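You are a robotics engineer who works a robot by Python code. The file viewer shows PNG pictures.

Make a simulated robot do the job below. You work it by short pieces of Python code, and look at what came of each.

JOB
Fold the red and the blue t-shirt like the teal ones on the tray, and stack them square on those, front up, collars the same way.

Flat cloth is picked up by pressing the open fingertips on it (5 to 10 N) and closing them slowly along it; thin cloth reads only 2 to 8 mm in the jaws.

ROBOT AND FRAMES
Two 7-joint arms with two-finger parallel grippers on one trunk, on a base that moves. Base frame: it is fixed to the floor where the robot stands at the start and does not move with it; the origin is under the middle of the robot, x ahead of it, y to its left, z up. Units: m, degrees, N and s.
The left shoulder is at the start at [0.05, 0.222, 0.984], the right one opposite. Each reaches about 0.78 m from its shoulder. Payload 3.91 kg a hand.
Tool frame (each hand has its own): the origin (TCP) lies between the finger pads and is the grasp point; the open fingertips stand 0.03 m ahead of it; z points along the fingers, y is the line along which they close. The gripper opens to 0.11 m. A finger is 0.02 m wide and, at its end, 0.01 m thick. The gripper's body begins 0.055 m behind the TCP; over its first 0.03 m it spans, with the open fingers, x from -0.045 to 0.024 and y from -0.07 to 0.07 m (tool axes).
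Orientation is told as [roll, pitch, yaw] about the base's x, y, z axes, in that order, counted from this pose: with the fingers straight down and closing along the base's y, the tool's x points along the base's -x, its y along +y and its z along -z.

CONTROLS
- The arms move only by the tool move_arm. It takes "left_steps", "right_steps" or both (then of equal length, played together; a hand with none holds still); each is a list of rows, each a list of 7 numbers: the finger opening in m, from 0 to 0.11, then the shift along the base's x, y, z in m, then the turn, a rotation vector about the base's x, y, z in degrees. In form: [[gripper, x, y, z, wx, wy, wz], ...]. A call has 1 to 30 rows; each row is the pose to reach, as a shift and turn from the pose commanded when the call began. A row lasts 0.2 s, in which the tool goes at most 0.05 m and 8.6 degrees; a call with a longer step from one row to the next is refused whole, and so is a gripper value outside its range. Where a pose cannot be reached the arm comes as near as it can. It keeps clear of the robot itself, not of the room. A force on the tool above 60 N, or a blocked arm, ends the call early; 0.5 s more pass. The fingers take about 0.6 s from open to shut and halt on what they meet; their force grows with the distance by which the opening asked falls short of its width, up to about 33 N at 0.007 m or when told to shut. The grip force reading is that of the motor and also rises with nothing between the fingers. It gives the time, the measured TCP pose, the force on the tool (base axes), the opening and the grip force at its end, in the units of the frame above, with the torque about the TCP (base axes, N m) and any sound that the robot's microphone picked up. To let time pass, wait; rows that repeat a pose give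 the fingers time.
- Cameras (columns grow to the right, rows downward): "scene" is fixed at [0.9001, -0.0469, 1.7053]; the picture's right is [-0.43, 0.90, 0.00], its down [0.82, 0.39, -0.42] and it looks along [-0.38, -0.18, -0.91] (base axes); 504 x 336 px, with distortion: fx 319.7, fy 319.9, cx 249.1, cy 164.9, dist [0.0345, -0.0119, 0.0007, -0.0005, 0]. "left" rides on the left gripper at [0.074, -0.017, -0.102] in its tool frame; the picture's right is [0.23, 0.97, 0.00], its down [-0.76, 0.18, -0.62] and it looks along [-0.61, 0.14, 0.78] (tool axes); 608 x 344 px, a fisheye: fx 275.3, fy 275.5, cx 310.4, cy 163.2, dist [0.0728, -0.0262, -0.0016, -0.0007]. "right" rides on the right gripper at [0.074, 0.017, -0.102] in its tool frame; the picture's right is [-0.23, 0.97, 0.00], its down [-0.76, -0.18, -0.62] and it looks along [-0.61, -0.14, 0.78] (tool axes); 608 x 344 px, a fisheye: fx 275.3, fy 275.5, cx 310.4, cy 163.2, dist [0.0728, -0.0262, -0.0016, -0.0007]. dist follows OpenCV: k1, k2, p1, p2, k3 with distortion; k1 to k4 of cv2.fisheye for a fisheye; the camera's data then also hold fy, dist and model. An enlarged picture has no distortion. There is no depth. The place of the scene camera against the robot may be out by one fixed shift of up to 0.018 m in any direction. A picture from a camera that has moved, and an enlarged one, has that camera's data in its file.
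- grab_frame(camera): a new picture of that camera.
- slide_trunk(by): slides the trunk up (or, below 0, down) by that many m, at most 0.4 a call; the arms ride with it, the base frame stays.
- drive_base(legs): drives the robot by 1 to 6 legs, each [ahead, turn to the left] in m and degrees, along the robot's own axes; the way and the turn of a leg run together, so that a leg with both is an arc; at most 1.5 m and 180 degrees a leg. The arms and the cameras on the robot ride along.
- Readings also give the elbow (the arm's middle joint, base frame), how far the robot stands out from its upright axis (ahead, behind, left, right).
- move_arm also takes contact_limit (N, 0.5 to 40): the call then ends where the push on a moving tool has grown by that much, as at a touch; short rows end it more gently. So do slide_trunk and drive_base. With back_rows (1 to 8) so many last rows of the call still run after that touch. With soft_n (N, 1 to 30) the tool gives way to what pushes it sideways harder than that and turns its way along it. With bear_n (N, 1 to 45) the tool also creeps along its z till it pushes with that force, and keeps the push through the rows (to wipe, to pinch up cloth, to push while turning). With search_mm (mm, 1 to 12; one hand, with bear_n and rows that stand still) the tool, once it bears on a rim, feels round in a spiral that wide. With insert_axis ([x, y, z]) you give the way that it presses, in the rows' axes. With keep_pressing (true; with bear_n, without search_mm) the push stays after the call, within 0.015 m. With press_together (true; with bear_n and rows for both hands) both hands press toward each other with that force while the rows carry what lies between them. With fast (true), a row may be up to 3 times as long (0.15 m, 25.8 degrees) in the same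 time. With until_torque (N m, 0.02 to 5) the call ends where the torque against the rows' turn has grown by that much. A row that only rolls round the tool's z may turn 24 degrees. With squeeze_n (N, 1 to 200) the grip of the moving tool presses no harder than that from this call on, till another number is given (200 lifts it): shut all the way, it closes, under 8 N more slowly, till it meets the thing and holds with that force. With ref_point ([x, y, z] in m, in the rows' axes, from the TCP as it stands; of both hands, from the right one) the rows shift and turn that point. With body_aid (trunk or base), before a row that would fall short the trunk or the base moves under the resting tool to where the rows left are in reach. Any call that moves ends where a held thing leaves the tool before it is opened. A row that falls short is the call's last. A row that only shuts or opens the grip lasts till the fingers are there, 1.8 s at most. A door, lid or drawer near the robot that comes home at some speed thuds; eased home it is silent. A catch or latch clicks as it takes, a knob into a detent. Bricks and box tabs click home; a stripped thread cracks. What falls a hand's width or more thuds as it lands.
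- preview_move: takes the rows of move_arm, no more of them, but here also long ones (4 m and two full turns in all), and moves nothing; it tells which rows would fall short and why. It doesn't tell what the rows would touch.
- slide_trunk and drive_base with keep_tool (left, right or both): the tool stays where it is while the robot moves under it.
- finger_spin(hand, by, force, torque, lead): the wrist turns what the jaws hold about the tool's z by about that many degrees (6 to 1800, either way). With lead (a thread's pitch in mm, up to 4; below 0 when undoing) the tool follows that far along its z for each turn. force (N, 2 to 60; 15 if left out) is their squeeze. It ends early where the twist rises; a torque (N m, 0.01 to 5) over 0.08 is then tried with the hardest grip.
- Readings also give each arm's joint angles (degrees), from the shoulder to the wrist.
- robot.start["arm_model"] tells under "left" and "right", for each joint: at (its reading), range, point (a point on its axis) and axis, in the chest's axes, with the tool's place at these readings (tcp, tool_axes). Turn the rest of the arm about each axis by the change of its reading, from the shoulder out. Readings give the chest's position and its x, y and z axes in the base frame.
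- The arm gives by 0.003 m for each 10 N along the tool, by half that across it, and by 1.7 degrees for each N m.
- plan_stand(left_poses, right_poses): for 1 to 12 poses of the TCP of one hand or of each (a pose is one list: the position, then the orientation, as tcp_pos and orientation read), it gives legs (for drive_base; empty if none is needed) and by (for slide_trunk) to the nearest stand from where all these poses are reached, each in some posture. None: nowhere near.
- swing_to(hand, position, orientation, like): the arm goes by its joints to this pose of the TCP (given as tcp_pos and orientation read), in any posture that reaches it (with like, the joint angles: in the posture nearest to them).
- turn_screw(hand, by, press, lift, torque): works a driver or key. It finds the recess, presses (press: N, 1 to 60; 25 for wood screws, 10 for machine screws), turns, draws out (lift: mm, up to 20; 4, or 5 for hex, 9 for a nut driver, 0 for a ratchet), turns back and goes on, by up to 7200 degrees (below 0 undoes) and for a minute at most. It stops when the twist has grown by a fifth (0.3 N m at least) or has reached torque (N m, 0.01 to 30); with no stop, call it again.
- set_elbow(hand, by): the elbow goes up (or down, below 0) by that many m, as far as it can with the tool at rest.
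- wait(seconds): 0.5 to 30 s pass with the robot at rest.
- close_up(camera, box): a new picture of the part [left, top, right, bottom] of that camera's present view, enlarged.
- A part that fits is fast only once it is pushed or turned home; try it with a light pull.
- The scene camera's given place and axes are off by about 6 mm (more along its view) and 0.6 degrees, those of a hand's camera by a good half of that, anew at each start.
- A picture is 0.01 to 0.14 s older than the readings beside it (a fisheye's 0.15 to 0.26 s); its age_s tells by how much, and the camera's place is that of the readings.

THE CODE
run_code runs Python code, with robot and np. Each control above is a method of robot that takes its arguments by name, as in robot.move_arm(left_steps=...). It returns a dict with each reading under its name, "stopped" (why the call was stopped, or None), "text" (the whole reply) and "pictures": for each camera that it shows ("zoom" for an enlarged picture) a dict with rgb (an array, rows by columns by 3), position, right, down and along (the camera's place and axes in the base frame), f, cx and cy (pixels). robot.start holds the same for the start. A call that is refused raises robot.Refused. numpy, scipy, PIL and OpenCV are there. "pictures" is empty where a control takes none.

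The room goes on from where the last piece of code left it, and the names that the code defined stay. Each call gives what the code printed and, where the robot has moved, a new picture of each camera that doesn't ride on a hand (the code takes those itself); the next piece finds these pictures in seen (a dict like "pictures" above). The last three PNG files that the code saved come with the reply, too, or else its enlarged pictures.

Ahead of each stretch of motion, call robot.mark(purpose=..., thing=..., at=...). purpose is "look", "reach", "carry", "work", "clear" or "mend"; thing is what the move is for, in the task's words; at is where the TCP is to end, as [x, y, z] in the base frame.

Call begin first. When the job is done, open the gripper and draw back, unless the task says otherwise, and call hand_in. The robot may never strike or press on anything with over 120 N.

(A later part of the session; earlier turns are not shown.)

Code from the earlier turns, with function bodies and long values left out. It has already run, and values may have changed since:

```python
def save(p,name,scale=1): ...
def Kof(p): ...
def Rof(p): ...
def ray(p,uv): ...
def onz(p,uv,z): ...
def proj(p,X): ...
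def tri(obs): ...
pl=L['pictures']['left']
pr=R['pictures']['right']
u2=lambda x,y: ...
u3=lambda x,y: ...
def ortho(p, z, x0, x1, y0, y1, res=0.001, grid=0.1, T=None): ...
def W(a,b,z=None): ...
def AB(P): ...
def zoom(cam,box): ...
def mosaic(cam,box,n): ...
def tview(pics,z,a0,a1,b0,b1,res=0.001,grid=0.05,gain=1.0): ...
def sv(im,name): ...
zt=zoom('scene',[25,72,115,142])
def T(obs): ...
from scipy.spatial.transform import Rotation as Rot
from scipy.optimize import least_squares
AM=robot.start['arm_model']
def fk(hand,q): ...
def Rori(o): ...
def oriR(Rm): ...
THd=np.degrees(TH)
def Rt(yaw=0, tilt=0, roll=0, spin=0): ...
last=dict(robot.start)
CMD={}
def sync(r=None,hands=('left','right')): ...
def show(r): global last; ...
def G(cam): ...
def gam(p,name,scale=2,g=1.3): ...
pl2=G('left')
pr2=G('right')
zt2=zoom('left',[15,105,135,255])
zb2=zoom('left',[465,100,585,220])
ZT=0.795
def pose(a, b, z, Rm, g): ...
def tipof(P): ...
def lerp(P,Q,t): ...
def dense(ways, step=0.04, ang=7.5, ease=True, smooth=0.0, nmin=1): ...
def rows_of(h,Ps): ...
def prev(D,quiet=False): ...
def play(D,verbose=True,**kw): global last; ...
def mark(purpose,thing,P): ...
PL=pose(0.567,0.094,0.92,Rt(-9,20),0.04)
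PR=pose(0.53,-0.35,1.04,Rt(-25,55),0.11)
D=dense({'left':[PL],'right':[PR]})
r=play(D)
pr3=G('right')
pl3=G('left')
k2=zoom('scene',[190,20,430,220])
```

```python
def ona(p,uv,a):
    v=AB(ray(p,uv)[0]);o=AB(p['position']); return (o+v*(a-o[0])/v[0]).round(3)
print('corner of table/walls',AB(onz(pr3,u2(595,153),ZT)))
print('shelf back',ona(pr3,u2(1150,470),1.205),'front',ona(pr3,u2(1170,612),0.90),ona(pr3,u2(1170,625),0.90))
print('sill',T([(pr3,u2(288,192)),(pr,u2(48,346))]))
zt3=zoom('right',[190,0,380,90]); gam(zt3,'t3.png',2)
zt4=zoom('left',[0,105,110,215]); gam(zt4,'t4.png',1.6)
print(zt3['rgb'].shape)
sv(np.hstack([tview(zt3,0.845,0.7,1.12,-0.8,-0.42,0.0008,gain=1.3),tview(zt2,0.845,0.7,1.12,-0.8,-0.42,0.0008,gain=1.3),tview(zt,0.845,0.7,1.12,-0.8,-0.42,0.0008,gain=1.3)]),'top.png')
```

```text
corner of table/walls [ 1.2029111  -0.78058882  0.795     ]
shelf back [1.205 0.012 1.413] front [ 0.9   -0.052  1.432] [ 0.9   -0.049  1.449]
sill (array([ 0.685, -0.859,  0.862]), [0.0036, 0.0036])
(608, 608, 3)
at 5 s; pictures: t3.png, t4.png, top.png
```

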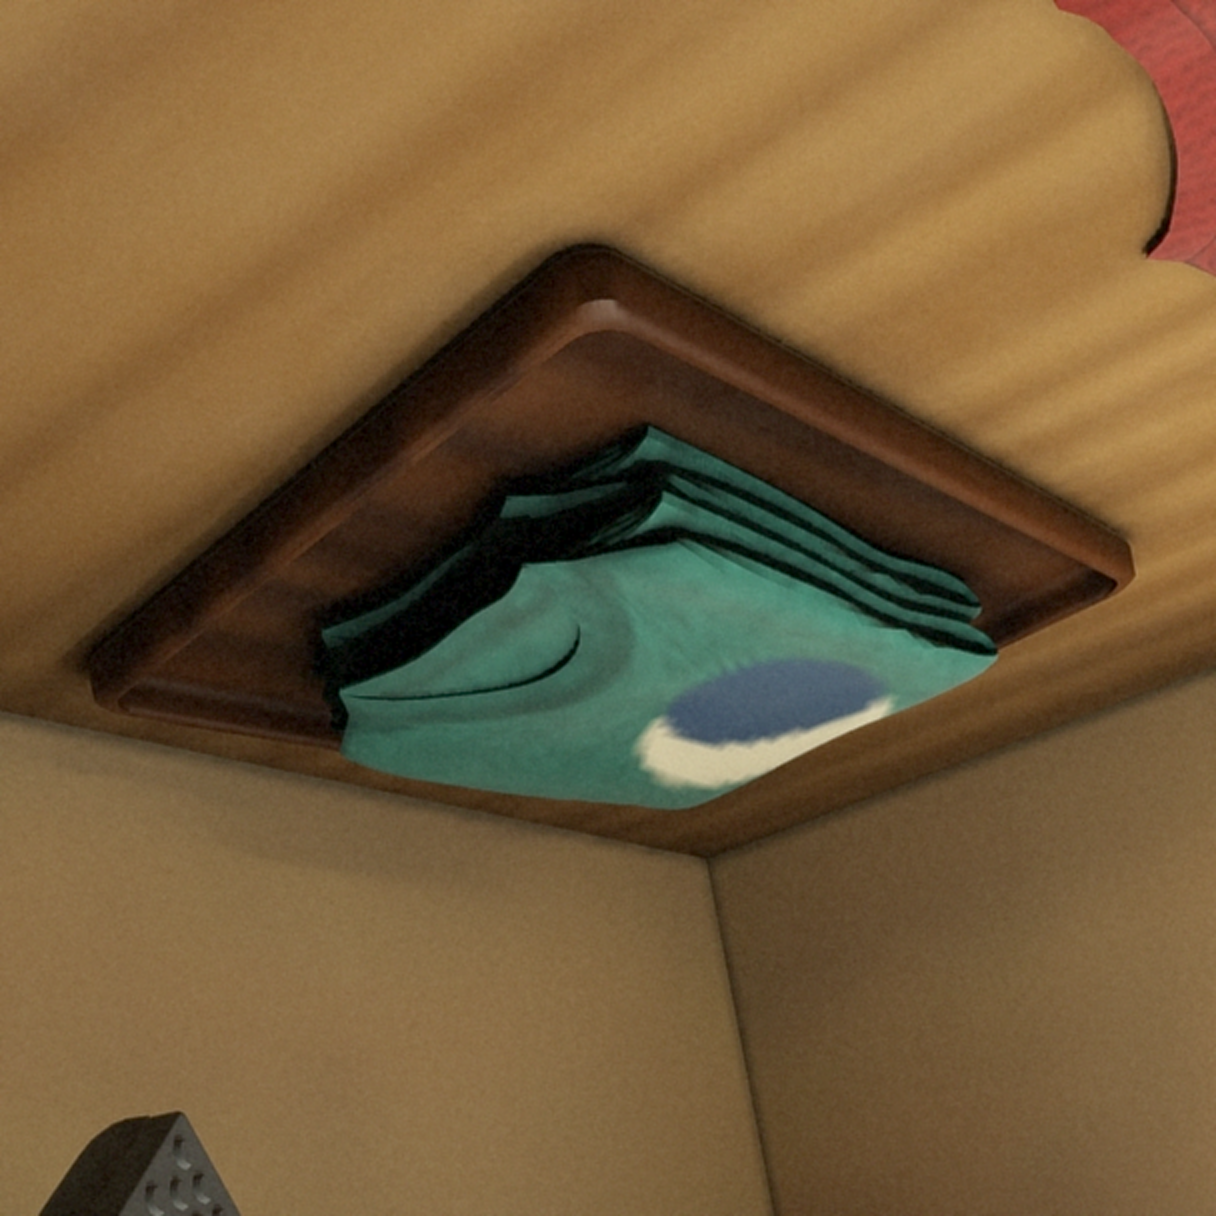

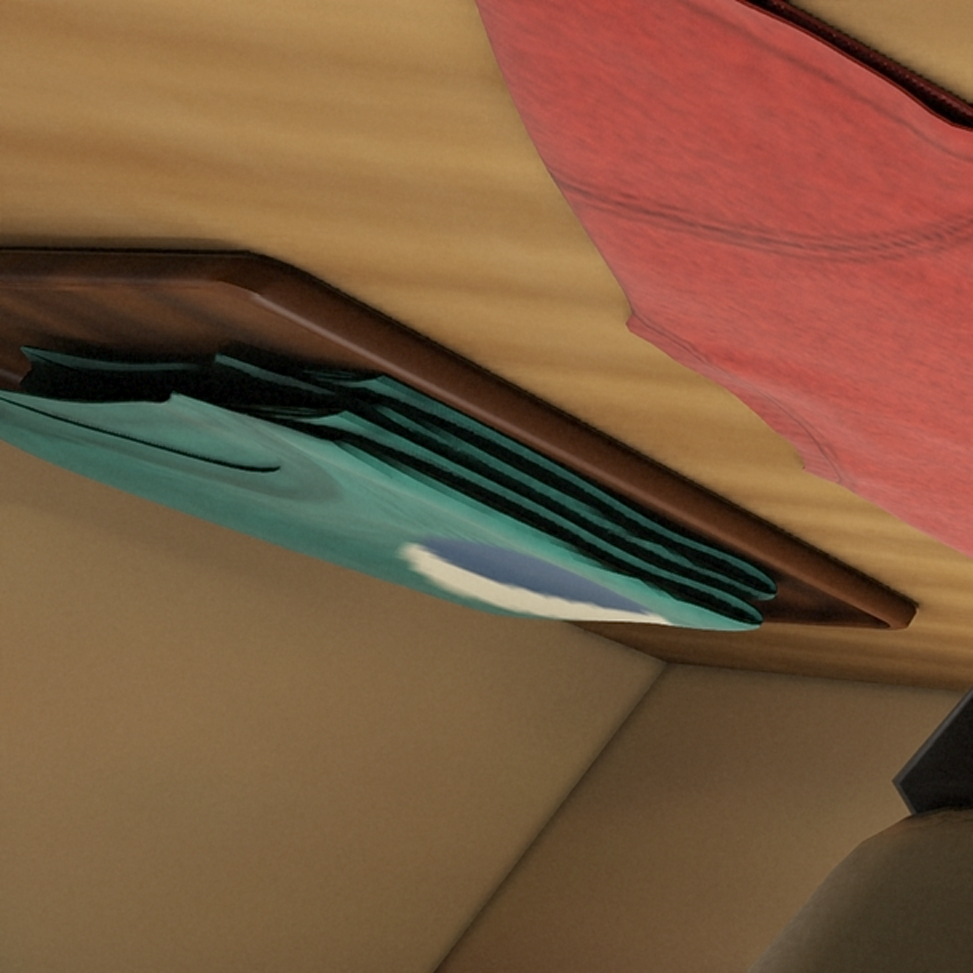

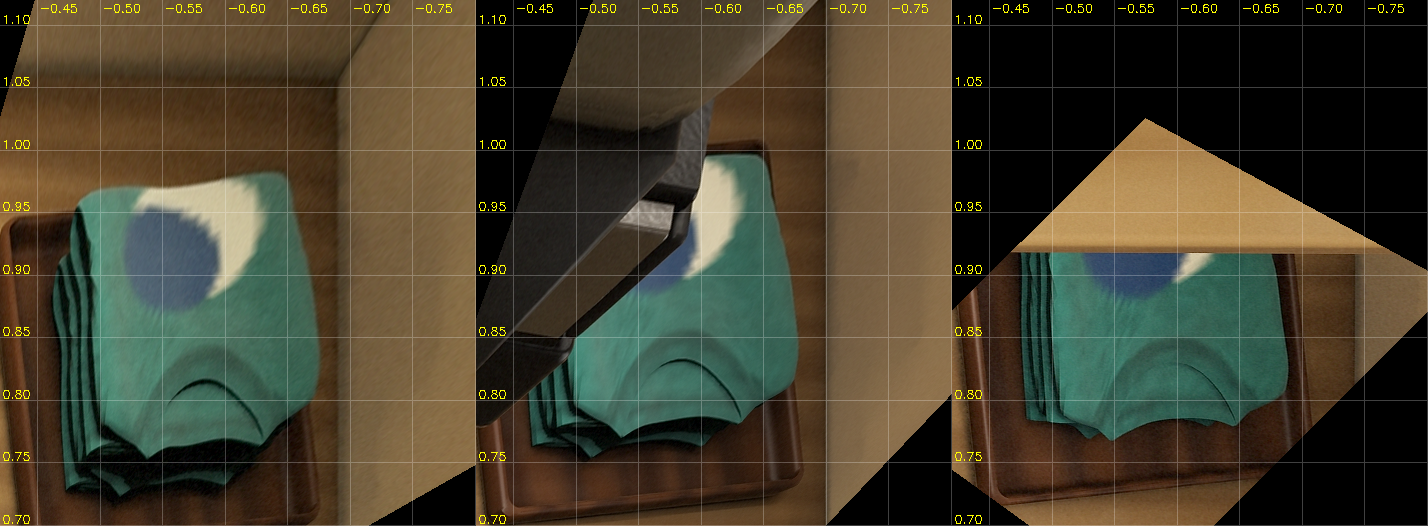

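```python
us=lambda s,x,y:((x+.5)/s-.5,(y+.5)/s-.5)
print('collar L',T([(zt3,us(2,523,563)),(zt2,us(1.6,597,357)),(zt4,us(1.6,172,394))]))
print('collar R',T([(zt3,us(2,339,690)),(zt2,us(1.6,379,366))]))
print('low collar L',T([(zt3,us(2,508,496)),(zt2,us(1.6,636,328)),(zt4,us(1.6,219,353))]))
print('low collar R',T([(zt3,us(2,322,630)),(zt2,us(1.6,421,335)),(zt4,us(1.6,22,347))]))
print('bottom hem L',T([(zt3,us(2,650,427)),(zt2,us(1.6,767,353)),(zt4,us(1.6,385,375))]))
print('top hem L',T([(zt3,us(2,664,490)),(zt2,us(1.6,737,379)),(zt4,us(1.6,346,411))]))
print('far L',T([(zt3,us(2,997,655)),(zt4,us(1.6,762,626))]))
print('far R',T([(zt3,us(2,690,808)),(zt2,us(1.6,645,668))]))
print('tray near L',T([(zt3,us(2,597,303)),(zt2,us(1.6,765,250)),(zt4,us(1.6,258,295))]))
print('tray far L',T([(zt3,us(2,1132,580)),(zt4,us(1.6,908,626))]))
print('sill on b=-0.71', (lambda v,o:o+v*(-0.715-o[1])/v[1])(AB(ray(pr3,u2(288,205))[0]),AB(pr3['position'])))
# own IK for planning
def chest_from(a,b,head,z):
    return W(a,b,z),Rot.from_euler('z',THd+head,degrees=True).as_matrix()
def ik(h,P,ch,q0,w=0.02):
    c,Rc=ch; pt=Rc.T@(P[0]-c); Rt_=Rc.T@P[1]; rg=np.array(AM[h]['range'])
    def f(q):
        p,Rm,pts=fk(h,q)
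        return np.r_[(p-pt)*1000,Rot.from_matrix(Rm@Rt_.T).as_rotvec(degrees=True)*2,(q-q0)*w]
    s=least_squares(f,np.clip(q0,rg[:,0]+3.01,rg[:,1]-3.01),bounds=(rg[:,0]+3,rg[:,1]-3),max_nfev=60)
    e=s.fun; pts=fk(h,s.x)[2]
    return s.x,np.linalg.norm(e[:3]),np.linalg.norm(e[3:6])/2,AB(Rc@pts[3]+c),AB(Rc@pts[5]+c)
def chk(h,Ps,ch,q0=None,n=4):
    q=np.array(q0 if q0 is not None else last[h+'_joint angles'],float); Pp=None
    for P in Ps:
        for t in (np.linspace(0,1,n+1)[1:] if Pp is not None else [1]):
            q,ep,er,el,wr=ik(h,lerp(Pp,P,t) if Pp is not None else P,ch,q)
        Pp=P
        print(' ',h,tipof(P).round(3),'err %.1fmm %.1fdeg'%(ep,er),q.round(0),'elb',el.round(2),'wr',wr.round(2))
    return q
for zc in (0.984,1.08):
    ch=chest_from(0.33,-0.05,-9,zc); print(zc)
    chk('left',[pose(0.71,0.07,ZT,Rt(-9,20),0),pose(0.79,0.06,ZT+0.07,Rt(-9,5),0),pose(0.85,0.05,ZT+0.01,Rt(-9,-15),0),pose(1.02,0.02,ZT,Rt(-9,30),0),pose(0.88,0.04,ZT,Rt(-9,45),0)],ch)
    chk('right',[pose(0.58,-0.22,ZT,Rt(-9,10),0),pose(0.73,-0.24,ZT+0.15,Rt(-9,0),0),pose(0.89,-0.27,ZT+0.01,Rt(-9,-5),0),pose(1.06,-0.29,ZT,Rt(-9,45),0),pose(0.75,-0.24,ZT,Rt(-9,45),0)],ch)
```

```text
collar L (array([ 0.786, -0.561,  0.827]), [0.0012, 0.0004, 0.0013])
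collar R (array([ 0.799, -0.662,  0.825]), [0.0002, 0.0002])
low collar L (array([ 0.785, -0.562,  0.806]), [0.0006, 0.0005, 0.0008])
low collar R (array([ 0.796, -0.661,  0.806]), [0.0005, 0.0003, 0.0006])
bottom hem L (array([ 0.802, -0.517,  0.799]), [0.0004, 0.0006, 0.0004])
top hem L (array([ 0.801, -0.516,  0.819]), [0.0007, 0.0005, 0.0009])
far L (array([ 0.998, -0.497,  0.83 ]), [0.0008, 0.0008])
far R (array([ 1.015, -0.667,  0.833]), [0.0001, 0.0001])
tray near L (array([ 0.74 , -0.485,  0.804]), [0.0021, 0.0024, 0.0024])
tray far L (array([ 1.038, -0.451,  0.808]), [0.0002, 0.0002])
sill on b=-0.71 [ 0.6111373  -0.715       0.91975314]
0.984
  left [0.71  0.07  0.795] err 0.0mm 0.0deg [ 129.   50. -127.  140.   81.  -67.   88.] elb [0.61 0.35 1.1 ] wr [0.64 0.08 1.  ]
  left [0.79  0.06  0.865] err 0.0mm 0.0deg [ 127.   42. -118.  106.  111.  -79.   57.] elb [0.63 0.31 1.12] wr [0.77 0.06 1.08]
  left [0.85  0.05  0.805] err 0.0mm 0.0deg [ 109.   25. -118.   68.  122.  -91.   36.] elb [0.69 0.23 1.06] wr [0.91 0.04 1.02]
  left [1.02  0.02  0.795] err 0.0mm 0.0deg [ 107.   23. -122.   66.   94.  -51.   45.] elb [0.7  0.22 1.06] wr [0.91 0.04 0.99]
  left [0.88  0.04  0.795] err 0.0mm 0.0deg [ 115.   43. -127.  120.   46.  -58.   95.] elb [0.65 0.32 1.07] wr [0.73 0.06 0.95]
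  right [ 0.58  -0.22   0.795] err 6.4mm 5.3deg [-53. 144.  62. 141. -78.  68. -84.] elb [ 0.52 -0.47  1.13] wr [ 0.56 -0.21  1.01]
  right [ 0.73  -0.24   0.945] err 4.2mm 3.4deg [ -63.  144.   89.   97.  -66.   98. -117.] elb [ 0.54 -0.47  1.1 ] wr [ 0.72 -0.25  1.16]
  right [ 0.89  -0.27   0.805] err 44.1mm 28.6deg [ -63.  144.   56.   88.  -66.   50. -138.] elb [ 0.54 -0.47  1.09] wr [ 0.79 -0.34  1.02]
  right [ 1.06  -0.29   0.795] err 117.5mm 21.3deg [ -63.  144.   44.   88. -122.   14. -102.] elb [ 0.54 -0.47  1.08] wr [ 0.79 -0.37  0.97]
  right [ 0.75  -0.24   0.795] err 2.1mm 1.6deg [ -63.  144.   55.  135. -135.   70.  -68.] elb [ 0.54 -0.47  1.09] wr [ 0.6  -0.22  0.95]
1.08
  left [0.71  0.07  0.795] err 0.0mm 0.0deg [ 109.   48. -131.  138.   56.  -64.   98.] elb [0.65 0.34 1.14] wr [0.64 0.08 1.  ]
  left [0.79  0.06  0.865] err 0.0mm 0.0deg [ 114.   43. -119.  110.   98.  -71.   62.] elb [0.66 0.32 1.16] wr [0.77 0.06 1.08]
  left [0.85  0.05  0.805] err 0.0mm 0.0deg [  97.   25. -116.   67.  115.  -84.   36.] elb [0.7  0.23 1.1 ] wr [0.91 0.04 1.02]
  left [1.02  0.02  0.795] err 0.0mm 0.0deg [  95.   22. -121.   63.   84.  -44.   50.] elb [0.71 0.21 1.09] wr [0.91 0.04 0.99]
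  left [0.88  0.04  0.795] err 0.0mm 0.0deg [  95.   43. -122.  114.   29.  -59.  100.] elb [0.67 0.31 1.09] wr [0.73 0.06 0.95]
  right [ 0.58  -0.22   0.795] err 9.5mm 7.4deg [ -63.  144.   45.  141. -103.   52.  -78.] elb [ 0.54 -0.47  1.18] wr [ 0.57 -0.24  1.02]
  right [ 0.73  -0.24   0.945] err 2.3mm 1.9deg [ -63.  144.   72.  104.  -69.   82. -116.] elb [ 0.54 -0.47  1.19] wr [ 0.72 -0.25  1.17]
  right [ 0.89  -0.27   0.805] err 72.1mm 32.1deg [ -63.  144.   42.   94.  -68.   31. -136.] elb [ 0.54 -0.48  1.18] wr [ 0.76 -0.35  1.04]
  right [ 1.06  -0.29   0.795] err 164.6mm 19.4deg [ -63.  144.   36.   91. -135.   11.  -86.] elb [ 0.54 -0.48  1.18] wr [ 0.77 -0.38  1.02]
  right [ 0.75  -0.24   0.795] err 25.0mm 14.0deg [ -63.  144.   35.  131. -154.   46.  -58.] elb [ 0.54 -0.48  1.18] wr [ 0.6  -0.28  0.98]
at 5 s; pictures: none, as the robot has not moved
```

```python
ch=chest_from(0.33,-0.05,-9,1.03)
seq=[pose(0.58,-0.22,ZT,Rt(-9,5),0),pose(0.73,-0.24,ZT+0.15,Rt(-9,0),0),pose(0.89,-0.27,ZT+0.01,Rt(-9,-5),0),pose(1.06,-0.29,ZT,Rt(-9,45),0),pose(0.75,-0.24,ZT,Rt(-9,45),0)]
for q0 in ([120,55,125,138,-80,70,-90],[120,55,125,138,-80,-70,90],[120,55,125,138,80,-70,90],[120,55,125,138,80,70,-90],[120,55,-125,138,80,70,-90]):
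    print(q0); chk('right',seq,ch,q0)
PR=pose(0.50,-0.215,0.93,Rt(-9,5),0.04)
D={'right':[PR,pose(0.77,-0.25,0.85,Rt(-9,0),0.04),pose(0.94,-0.27,0.82,Rt(-9,45),0.04)]}
r=prev(D)
```

```text
[120, 55, 125, 138, -80, 70, -90]
  right [ 0.58  -0.22   0.795] err 69.6mm 55.7deg [ 167.   88.  144.  141.  -81.    3. -169.] elb [ 0.31 -0.57  1.03] wr [ 0.47 -0.39  0.87]
  right [ 0.73  -0.24   0.945] err 55.3mm 33.8deg [ 132.  -20.  144.   74. -127. -105.  -27.] elb [ 0.58 -0.22  1.21] wr [ 0.81 -0.38  1.14]
  right [ 0.89  -0.27   0.805] err 1.6mm 1.3deg [ 104.  -20.  144.   36. -139.  -82.   -3.] elb [ 0.63 -0.23  1.08] wr [ 0.91 -0.28  1.02]
  right [ 1.06  -0.29   0.795] err 2.5mm 1.3deg [  96.  -20.  144.   34. -136.  -25.   -4.] elb [ 0.64 -0.23  1.04] wr [ 0.91 -0.27  0.95]
  right [ 0.75  -0.24   0.795] err 67.9mm 42.7deg [ 115.  -20.  144.  123.  -59.  -93. -123.] elb [ 0.62 -0.23  1.13] wr [ 0.6  -0.42  0.92]
[120, 55, 125, 138, -80, -70, 90]
  right [ 0.58  -0.22   0.795] err 68.2mm 56.1deg [167.  85. 144. 141. -31.   4. 143.] elb [ 0.32 -0.57  1.04] wr [ 0.47 -0.4   0.87]
  right [ 0.73  -0.24   0.945] err 157.1mm 88.1deg [167.  85. 144. 141. -85. -39. 169.] elb [ 0.32 -0.57  1.04] wr [ 0.47 -0.4   0.87]
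  right [ 0.89  -0.27   0.805] err 212.8mm 83.5deg [167. 144. 144. 133. -45. -47.  73.] elb [ 0.28 -0.43  0.79] wr [ 0.5  -0.25  0.81]
  right [ 1.06  -0.29   0.795] err 340.3mm 45.1deg [167. 144. 144. 123. -71. -40.  93.] elb [ 0.28 -0.43  0.79] wr [ 0.51 -0.27  0.76]
  right [ 0.75  -0.24   0.795] err 60.2mm 30.4deg [167. 144. 144. 140. -35. -52.  60.] elb [ 0.28 -0.43  0.79] wr [ 0.49 -0.25  0.85]
[120, 55, 125, 138, 80, -70, 90]
  right [ 0.58  -0.22   0.795] err 68.6mm 56.0deg [167.  86. 144. 141. 138.  -4. -26.] elb [ 0.32 -0.57  1.04] wr [ 0.47 -0.39  0.87]
  right [ 0.73  -0.24   0.945] err 55.2mm 33.8deg [132. -20. 144.  74.  53. 105. 153.] elb [ 0.58 -0.22  1.21] wr [ 0.81 -0.38  1.14]
  right [ 0.89  -0.27   0.805] err 4.0mm 6.0deg [105. -20. 144.  41.  45.  79. 169.] elb [ 0.63 -0.23  1.09] wr [ 0.91 -0.29  1.02]
  right [ 1.06  -0.29   0.795] err 2.4mm 2.2deg [ 96. -20. 144.  36.  51.  24. 169.] elb [ 0.64 -0.23  1.05] wr [ 0.91 -0.27  0.95]
  right [ 0.75  -0.24   0.795] err 67.9mm 42.7deg [115. -20. 144. 123. 121.  93.  57.] elb [ 0.62 -0.23  1.13] wr [ 0.6  -0.42  0.92]
[120, 55, 125, 138, 80, 70, -90]
  right [ 0.58  -0.22   0.795] err 68.4mm 56.0deg [167.  85. 144. 141. 143.  -4. -31.] elb [ 0.32 -0.57  1.04] wr [ 0.47 -0.4   0.87]
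  right [ 0.73  -0.24   0.945] err 55.2mm 33.8deg [132. -20. 144.  74.  53. 105. 153.] elb [ 0.58 -0.22  1.21] wr [ 0.81 -0.38  1.14]
  right [ 0.89  -0.27   0.805] err 4.0mm 6.0deg [105. -20. 144.  41.  45.  79. 169.] elb [ 0.63 -0.23  1.09] wr [ 0.91 -0.29  1.02]
  right [ 1.06  -0.29   0.795] err 2.4mm 2.2deg [ 96. -20. 144.  36.  51.  24. 169.] elb [ 0.64 -0.23  1.05] wr [ 0.91 -0.27  0.95]
  right [ 0.75  -0.24   0.795] err 67.9mm 42.7deg [115. -20. 144. 123. 121.  93.  57.] elb [ 0.62 -0.23  1.13] wr [ 0.6  -0.42  0.92]
[120, 55, -125, 138, 80, 70, -90]
  right [ 0.58  -0.22   0.795] err 2.2mm 1.8deg [ 134.   25. -137.  141.  -83.   47.  -83.] elb [ 0.53 -0.42  1.21] wr [ 0.57 -0.21  1.01]
  right [ 0.73  -0.24   0.945] err 0.0mm 0.0deg [ 135.   28. -123.   99.  -53.   78. -125.] elb [ 0.52 -0.43  1.21] wr [ 0.73 -0.24  1.16]
  right [ 0.89  -0.27   0.805] err 0.0mm 0.0deg [ 101.    7. -125.   40.  -54.   82. -154.] elb [ 0.63 -0.34  1.07] wr [ 0.91 -0.27  1.02]
  right [ 1.06  -0.29   0.795] err 0.0mm 0.0deg [  96.    2. -139.   37.  -80.   30. -132.] elb [ 0.64 -0.32  1.04] wr [ 0.91 -0.27  0.95]
  right [ 0.75  -0.24   0.795] err 0.0mm 0.0deg [ 115.   27. -135.  133. -144.   69.  -56.] elb [ 0.57 -0.44  1.13] wr [ 0.6  -0.22  0.95]
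3 rows: right hand would fall short: row 2, 3 (row 2: joint 1, 2 at its end (1 is at the shoulder); short by 0.143 m and 3.0 degrees; another posture of the arm reaches the last pose; with body_aid the robot looks for a place from which the rows are in reach)
at 5 s; pictures: scene
```

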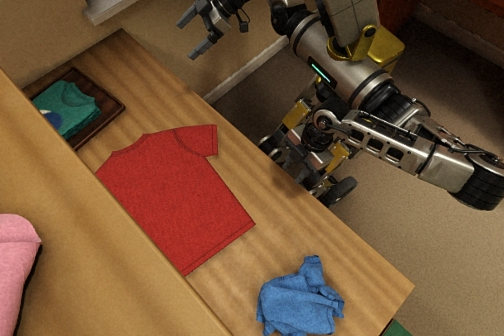

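```python
def chest_now(): return np.array(last['chest position'],float),np.array(last['chest axes'],float).T if False else None
c=np.array(last['chest position']); hd=last['robot x, y, heading'][2]
def chest_now():
    return np.array(last['chest position'],float),Rot.from_euler('z',last['robot x, y, heading'][2],degrees=True).as_matrix()
ch=chest_now()
PR=pose(0.48,-0.21,0.96,Rt(-9,0),0.11)
for seed in ([134,45,-125,130,97,-67,77],[134,45,-125,130,-83,67,-103]):
    q1=chk('right',[PR],ch,seed); q0=np.array(last['right_joint angles'])
    for t in np.linspace(0,1,9):
        p,Rm,pts=fk('right',q0+(q1-q0)*t); f=lambda v:AB(ch[1]@v+ch[0]).round(2)
        print(round(t,2),'tcp',f(p),'elb',f(pts[3]),'wr',f(pts[5]))
```

```text
right [ 0.48 -0.21  0.96] err 0.0mm 0.0deg [ 144.   41. -109.  118.  133.  -89.   69.] elb [ 0.32 -0.45  1.17] wr [ 0.48 -0.21  1.18]
0.0 tcp [ 0.51 -0.34  1.06] elb [ 0.14 -0.45  1.2 ] wr [ 0.37 -0.27  1.17]
0.12 tcp [ 0.5  -0.3   1.06] elb [ 0.11 -0.49  1.13] wr [ 0.35 -0.34  1.18]
0.25 tcp [ 0.49 -0.27  1.14] elb [ 0.11 -0.52  1.07] wr [ 0.35 -0.39  1.17]
0.38 tcp [ 0.5  -0.3   1.22] elb [ 0.14 -0.54  1.02] wr [ 0.36 -0.41  1.15]
0.5 tcp [ 0.55 -0.34  1.23] elb [ 0.19 -0.55  0.99] wr [ 0.4  -0.41  1.14]
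0.62 tcp [ 0.61 -0.31  1.18] elb [ 0.25 -0.55  1.  ] wr [ 0.43 -0.37  1.15]
0.75 tcp [ 0.62 -0.24  1.1 ] elb [ 0.3  -0.53  1.04] wr [ 0.46 -0.32  1.16]
0.88 tcp [ 0.57 -0.2   1.02] elb [ 0.33 -0.5   1.1 ] wr [ 0.48 -0.26  1.17]
1.0 tcp [ 0.48 -0.21  0.99] elb [ 0.32 -0.45  1.17] wr [ 0.48 -0.21  1.18]
  right [ 0.48 -0.21  0.96] err 0.0mm 0.0deg [ 144.   41. -109.  118.  -47.   89. -111.] elb [ 0.32 -0.45  1.17] wr [ 0.48 -0.21  1.18]
0.0 tcp [ 0.51 -0.34  1.06] elb [ 0.14 -0.45  1.2 ] wr [ 0.37 -0.27  1.17]
0.12 tcp [ 0.49 -0.39  1.05] elb [ 0.11 -0.49  1.13] wr [ 0.35 -0.34  1.18]
0.25 tcp [ 0.48 -0.41  1.03] elb [ 0.11 -0.52  1.07] wr [ 0.35 -0.39  1.17]
0.38 tcp [ 0.49 -0.38  1.01] elb [ 0.14 -0.54  1.02] wr [ 0.36 -0.41  1.15]
0.5 tcp [ 0.5  -0.34  1.  ] elb [ 0.19 -0.55  0.99] wr [ 0.4  -0.41  1.14]
0.62 tcp [ 0.51 -0.28  1.  ] elb [ 0.25 -0.55  1.  ] wr [ 0.43 -0.37  1.15]
0.75 tcp [ 0.5  -0.23  0.99] elb [ 0.3  -0.53  1.04] wr [ 0.46 -0.32  1.16]
0.88 tcp [ 0.49 -0.21  0.99] elb [ 0.33 -0.5   1.1 ] wr [ 0.48 -0.26  1.17]
1.0 tcp [ 0.48 -0.21  0.99] elb [ 0.32 -0.45  1.17] wr [ 0.48 -0.21  1.18]
at 5 s; pictures: none, as the robot has not moved
```

```python
mark('reach','red t-shirt, near sleeve',PR)
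r=robot.swing_to(hand='right',position=[float(v) for v in PR[0]],orientation=[float(v) for v in oriR(PR[1])],like=[144,41,-109,118,133,-89,69]); show(r); sync(r)
k2=zoom('scene',[190,20,430,220]); gam(k2,'k.png',2.5,1.6)
```

```text
Traceback (most recent call last):
  File "code16", line 3, in <module>
    r=robot.swing_to(hand='right',position=[float(v) for v in PR[0]],orientation=[float(v) for v in oriR(PR[1])],like=[144,41,-109,118,133,-89,69]); show(r); sync(r)
Refused: it found no way there; nothing moved
at 5 s; pictures: scene
```

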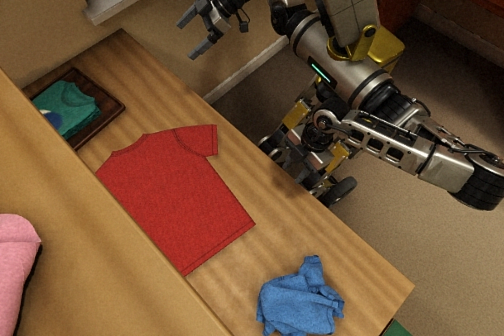

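```python
q0=np.array(last['right_joint angles']); res=[]
for a in (0.48,0.52,0.56):
  for z in (0.94,1.0,1.06):
    for tilt in (0,15):
      for seed in ([134,45,-125,130,97,-67,77],[120,55,-115,130,97,-67,77]):
        P=pose(a,-0.22,z,Rt(-9,tilt),0.11); q1,ep,er,el,wr=ik('right',P,ch,np.array(seed,float))
        pts=np.array([ch[1]@fk('right',q0+(q1-q0)*t)[0]+ch[0] for t in np.linspace(0,1,21)])
        d=pts[-1]-pts[0]; s=np.clip((pts-pts[0])@d/(d@d),0,1); dev=np.linalg.norm(pts-pts[0]-s[:,None]*d,axis=1).max()
        res.append((round(dev,3),a,z,tilt,round(ep,1),q1.round(0).tolist()))
for x in sorted(res)[:20]: print(x)
```

```text
(np.float64(0.166), 0.48, 0.94, 0, np.float64(0.0), [143.0, 43.0, -112.0, 121.0, 130.0, -87.0, 69.0])
(np.float64(0.167), 0.52, 0.94, 15, np.float64(0.0), [145.0, 43.0, -113.0, 125.0, 117.0, -79.0, 73.0])
(np.float64(0.169), 0.56, 0.94, 15, np.float64(0.0), [141.0, 39.0, -114.0, 117.0, 115.0, -79.0, 69.0])
(np.float64(0.17), 0.52, 0.94, 0, np.float64(0.0), [139.0, 40.0, -112.0, 113.0, 127.0, -88.0, 65.0])
(np.float64(0.17), 0.52, 0.94, 15, np.float64(0.0), [137.0, 45.0, -104.0, 125.0, 113.0, -85.0, 76.0])
(np.float64(0.171), 0.48, 0.94, 0, np.float64(0.0), [135.0, 45.0, -102.0, 121.0, 127.0, -92.0, 73.0])
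(np.float64(0.171), 0.56, 0.94, 15, np.float64(0.0), [134.0, 41.0, -105.0, 117.0, 111.0, -85.0, 72.0])
(np.float64(0.173), 0.48, 0.94, 15, np.float64(0.0), [149.0, 46.0, -111.0, 132.0, 120.0, -80.0, 77.0])
(np.float64(0.174), 0.48, 0.94, 15, np.float64(0.0), [140.0, 48.0, -102.0, 132.0, 117.0, -86.0, 81.0])
(np.float64(0.176), 0.52, 0.94, 0, np.float64(0.0), [131.0, 41.0, -103.0, 113.0, 124.0, -92.0, 68.0])
(np.float64(0.184), 0.56, 0.94, 0, np.float64(0.0), [135.0, 36.0, -112.0, 104.0, 126.0, -88.0, 61.0])
(np.float64(0.189), 0.56, 0.94, 0, np.float64(0.0), [128.0, 37.0, -104.0, 104.0, 121.0, -93.0, 64.0])
(np.float64(0.199), 0.52, 1.0, 15, np.float64(0.0), [149.0, 41.0, -109.0, 116.0, 124.0, -87.0, 68.0])
(np.float64(0.199), 0.56, 1.0, 15, np.float64(0.0), [145.0, 38.0, -110.0, 108.0, 121.0, -87.0, 64.0])
(np.float64(0.201), 0.48, 1.0, 0, np.float64(0.0), [146.0, 42.0, -108.0, 112.0, 136.0, -96.0, 66.0])
(np.float64(0.203), 0.48, 1.0, 15, np.float64(0.0), [153.0, 45.0, -107.0, 123.0, 127.0, -88.0, 72.0])
(np.float64(0.205), 0.52, 1.0, 0, np.float64(0.0), [142.0, 38.0, -108.0, 104.0, 133.0, -96.0, 62.0])
(np.float64(0.205), 0.52, 1.0, 15, np.float64(0.0), [141.0, 43.0, -100.0, 116.0, 120.0, -93.0, 72.0])
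(np.float64(0.206), 0.56, 1.0, 15, np.float64(0.0), [138.0, 39.0, -101.0, 108.0, 117.0, -92.0, 67.0])
(np.float64(0.207), 0.48, 1.0, 0, np.float64(0.0), [139.0, 43.0, -99.0, 112.0, 133.0, -100.0, 70.0])
at 5 s; pictures: none, as the robot has not moved
```

```python
opts=[(0.50,0.92,0,[141,43,-112,120,127,-87,69]),(0.52,0.91,15,[142,43,-113,125,114,-78,73]),(0.56,0.91,15,[139,39,-114,117,113,-78,69]),(0.50,0.93,0,[141,43,-112,120,-53,87,-111])]
for a,z,tilt,like in opts:
    PR=pose(a,-0.21,z,Rt(-9,tilt),0.11); mark('reach','red t-shirt, near sleeve',PR)
    try:
        r=robot.swing_to(hand='right',position=[float(v) for v in PR[0]],orientation=[float(v) for v in oriR(PR[1])],like=like); show(r); sync(r); print('ok',a,z,tilt); break
    except robot.Refused as e: print(a,z,tilt,e)
k2=zoom('scene',[190,20,430,220]); gam(k2,'k.png',2.5,1.6)
pr4=G('right'); gam(pr4,'r.png')
```

```text
0.5 0.92 0 it found no way there; nothing moved
0.52 0.91 15 it found no way there; nothing moved
0.56 0.91 15 it found no way there; nothing moved
0.5 0.93 0 it found no way there; nothing moved
at 5 s; pictures: scene, k.png, r.png
```

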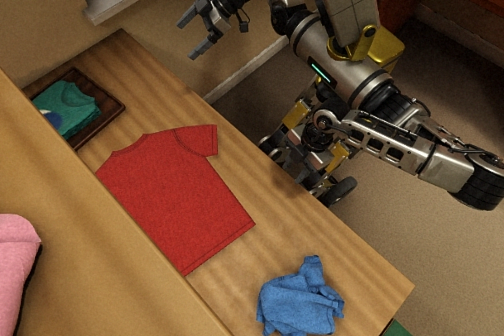

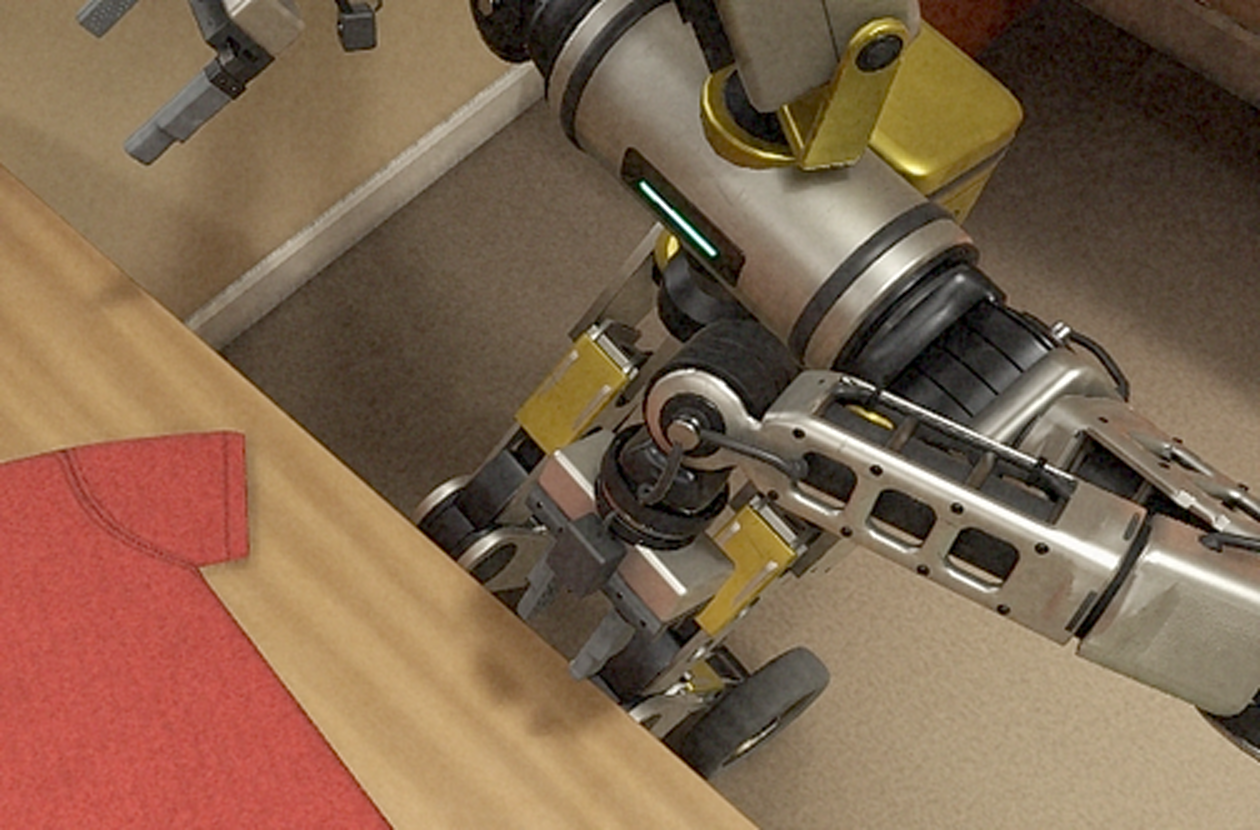

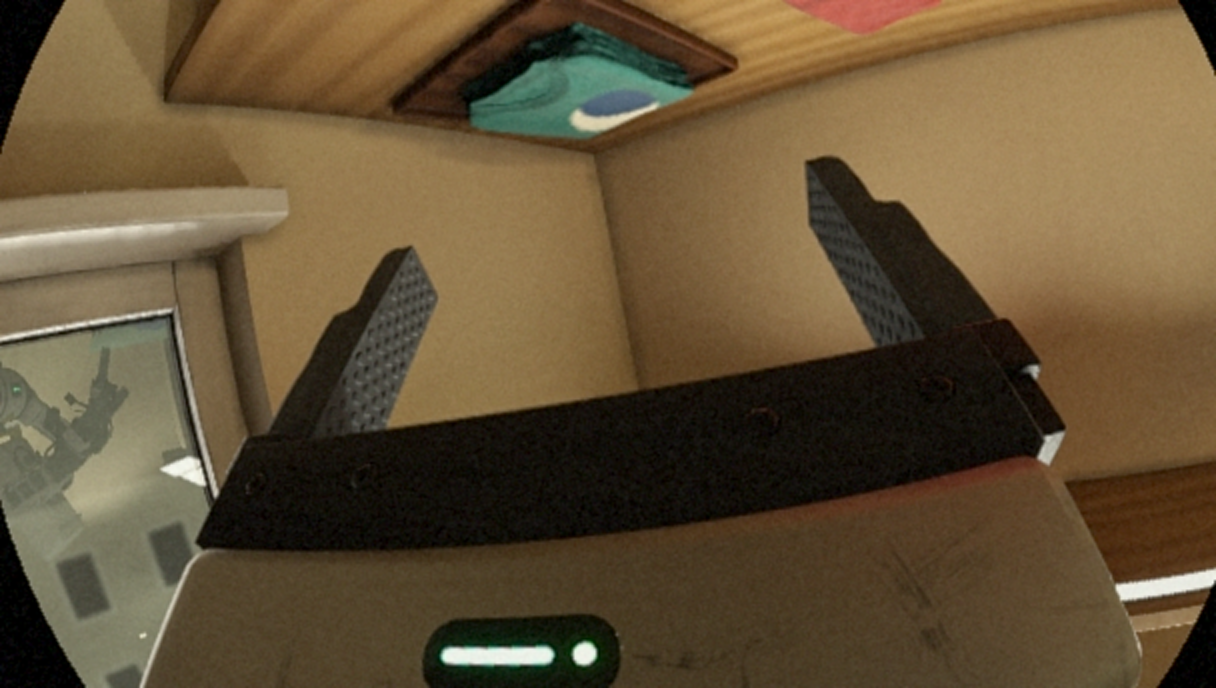

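```python
for tag,ws in {
 'fwd same tilt':[pose(0.75,-0.35,1.04,Rt(-25,55),0.11),pose(0.9,-0.3,0.95,Rt(-9,55),0.11)],
 'out right':[pose(0.55,-0.55,1.0,Rt(-25,55),0.11),pose(0.75,-0.4,0.95,Rt(-9,45),0.11),pose(0.9,-0.27,0.9,Rt(-9,45),0.11)],
 'down':[pose(0.50,-0.21,0.93,Rt(-9,0),0.11)],
 'left':[pose(0.55,-0.1,1.1,Rt(-9,55),0.11),pose(0.9,-0.27,0.9,Rt(-9,45),0.11)]}.items():
    print(tag); prev({'right':ws})
import inspect
print([m for m in dir(robot) if not m.startswith('_')])
print(oriR(PR[1]),PR[0])
```

```text
fwd same tilt
2 rows: right hand would fall short: row 2 (row 2: joint 1, 2 at its end (1 is at the shoulder); short by 0.082 m and 7.0 degrees; another posture of the arm reaches the last pose; with body_aid the robot looks for a place from which the rows are in reach)
out right
3 rows: every row is in reach
down
1 rows: every row is in reach
left
2 rows: right hand would fall short: row 1, 2 (row 1: joint 2 at its end (1 is at the shoulder); short by 0.077 m and 5.0 degrees; another posture of the arm reaches the last pose; with body_aid the robot looks for a place from which the rows are in reach)
['Refused', 'start']
[  0.     0.   -28.56] [ 0.40083901 -0.3652781   0.96      ]
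at 5 s; pictures: scene
```

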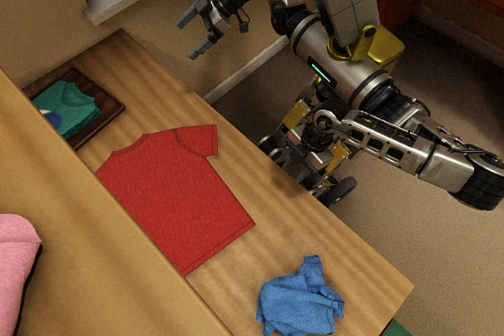

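```python
done=False
for a,b,z,tilt in [(0.58,-0.25,1.0,20),(0.62,-0.25,0.96,30),(0.62,-0.30,1.0,0),(0.66,-0.27,1.0,40),(0.55,-0.33,1.0,10),(0.7,-0.3,1.0,45)]:
    PR=pose(a,b,z,Rt(-9,tilt),0.11)
    for seed in ([125,55,-110,120,100,-67,77],[125,55,-110,120,-80,67,-103]):
        q1,ep,er,el,wr=ik('right',PR,ch,np.array(seed,float))
        pts=np.array([AB(ch[1]@fk('right',q0+(q1-q0)*t)[0]+ch[0]) for t in np.linspace(0,1,21)])
        if pts[:,1].min()<-0.55 or pts[:,0].max()>0.8 or pts[:,2].min()<0.9: print('skip'); continue
        mark('reach','red t-shirt, near sleeve',PR)
        try:
            r=robot.swing_to(hand='right',position=[float(v) for v in PR[0]],orientation=[float(v) for v in oriR(PR[1])],like=[float(v) for v in q1]); show(r); sync(r); print('ok',a,b,z,tilt); done=True; break
        except robot.Refused as e: print(a,b,z,tilt,q1.round(0),e)
    if done: break
```

```text
0.58 -0.25 1.0 20 [ 138.   44. -103.  109.  111.  -90.   64.] it found no way there; nothing moved
0.58 -0.25 1.0 20 [ 138.   44. -103.  109.  -69.   90. -116.] it found no way there; nothing moved
0.62 -0.25 0.96 30 [ 135.   44. -108.  116.   96.  -78.   70.] it found no way there; nothing moved
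0.62 -0.25 0.96 30 [ 135.   44. -108.  116.  -84.   79. -110.] it found no way there; nothing moved
t 10.9 stopped None base [0.1747, -0.0875, -28.4] chest z 0.9839 out [0.51, 0.29, 0.51, 0.45]
  left ab [0.5572 0.0948 0.9481] tip [0.5672 0.0932 0.9199] z [ 0.33 -0.05 -0.94] F [-0.8, -0.2, 0.5] w 0.0402 g 0.0 q [147.1, 50.8, -117.1, 132.8, 109.0, -77.3, 74.5] elb [0.43 0.39 1.15]
  right ab [ 0.6206 -0.3001  1.0304] tip [ 0.6205 -0.3001  1.0004] z [-0.  0. -1.] F [-0.6, 0.5, 0.5] w 0.11 g 0.1 q [130.6, 35.1, -107.8, 78.6, 120.8, -103.2, 41.5] elb [ 0.38 -0.44  1.14]
ok 0.62 -0.3 1.0 0
at 11 s; pictures: scene
```

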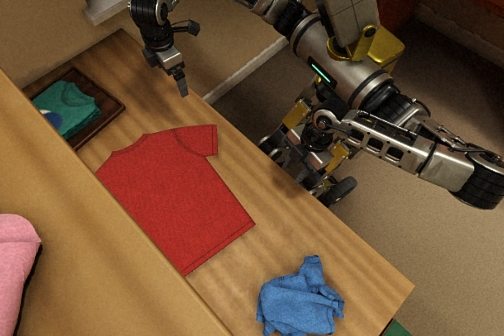

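```python
pr4=G('right')
robot.mark(purpose='reach',thing='red t-shirt, near hem corner and sleeve',at=[float(v) for v in W(0.68,0.075,0.948)])
r=robot.drive_base(legs=[[0.125,0]],keep_tool='right'); show(r); sync(r)
pl4=G('left'); pr5=G('right'); gam(pl4,'l.png'); 
ZT=0.793
sv(np.vstack([tview(pr5,ZT+0.003,0.5,1.0,-0.5,0.3,0.0008),tview(pl4,ZT+0.003,0.6,1.1,-0.5,0.3,0.0008)]),'top.png')
k2=zoom('scene',[150,20,430,250]); gam(k2,'k.png',2.5,1.6)
```

```text
t 14.1 stopped None base [0.2812, -0.1468, -28.6] chest z 0.9836 out [0.39, 0.29, 0.51, 0.5]
  left ab [0.6778 0.0762 0.9483] tip [0.6878 0.0746 0.9201] z [ 0.33 -0.05 -0.94] F [0.3, -1.1, -0.1] w 0.0402 g 0.1 q [147.1, 51.0, -117.1, 132.8, 109.1, -77.4, 74.3] elb [0.55 0.37 1.15]
  right ab [ 0.6175 -0.3     1.0297] tip [ 0.6174 -0.2999  0.9997] z [-0.  0. -1.] F [0.2, 0.6, 0.9] w 0.11 g 0.1 q [140.3, 49.6, -104.1, 108.5, 128.5, -103.5, 59.1] elb [ 0.43 -0.5   1.14]
at 14 s; pictures: scene, l.png, top.png, k.png
```

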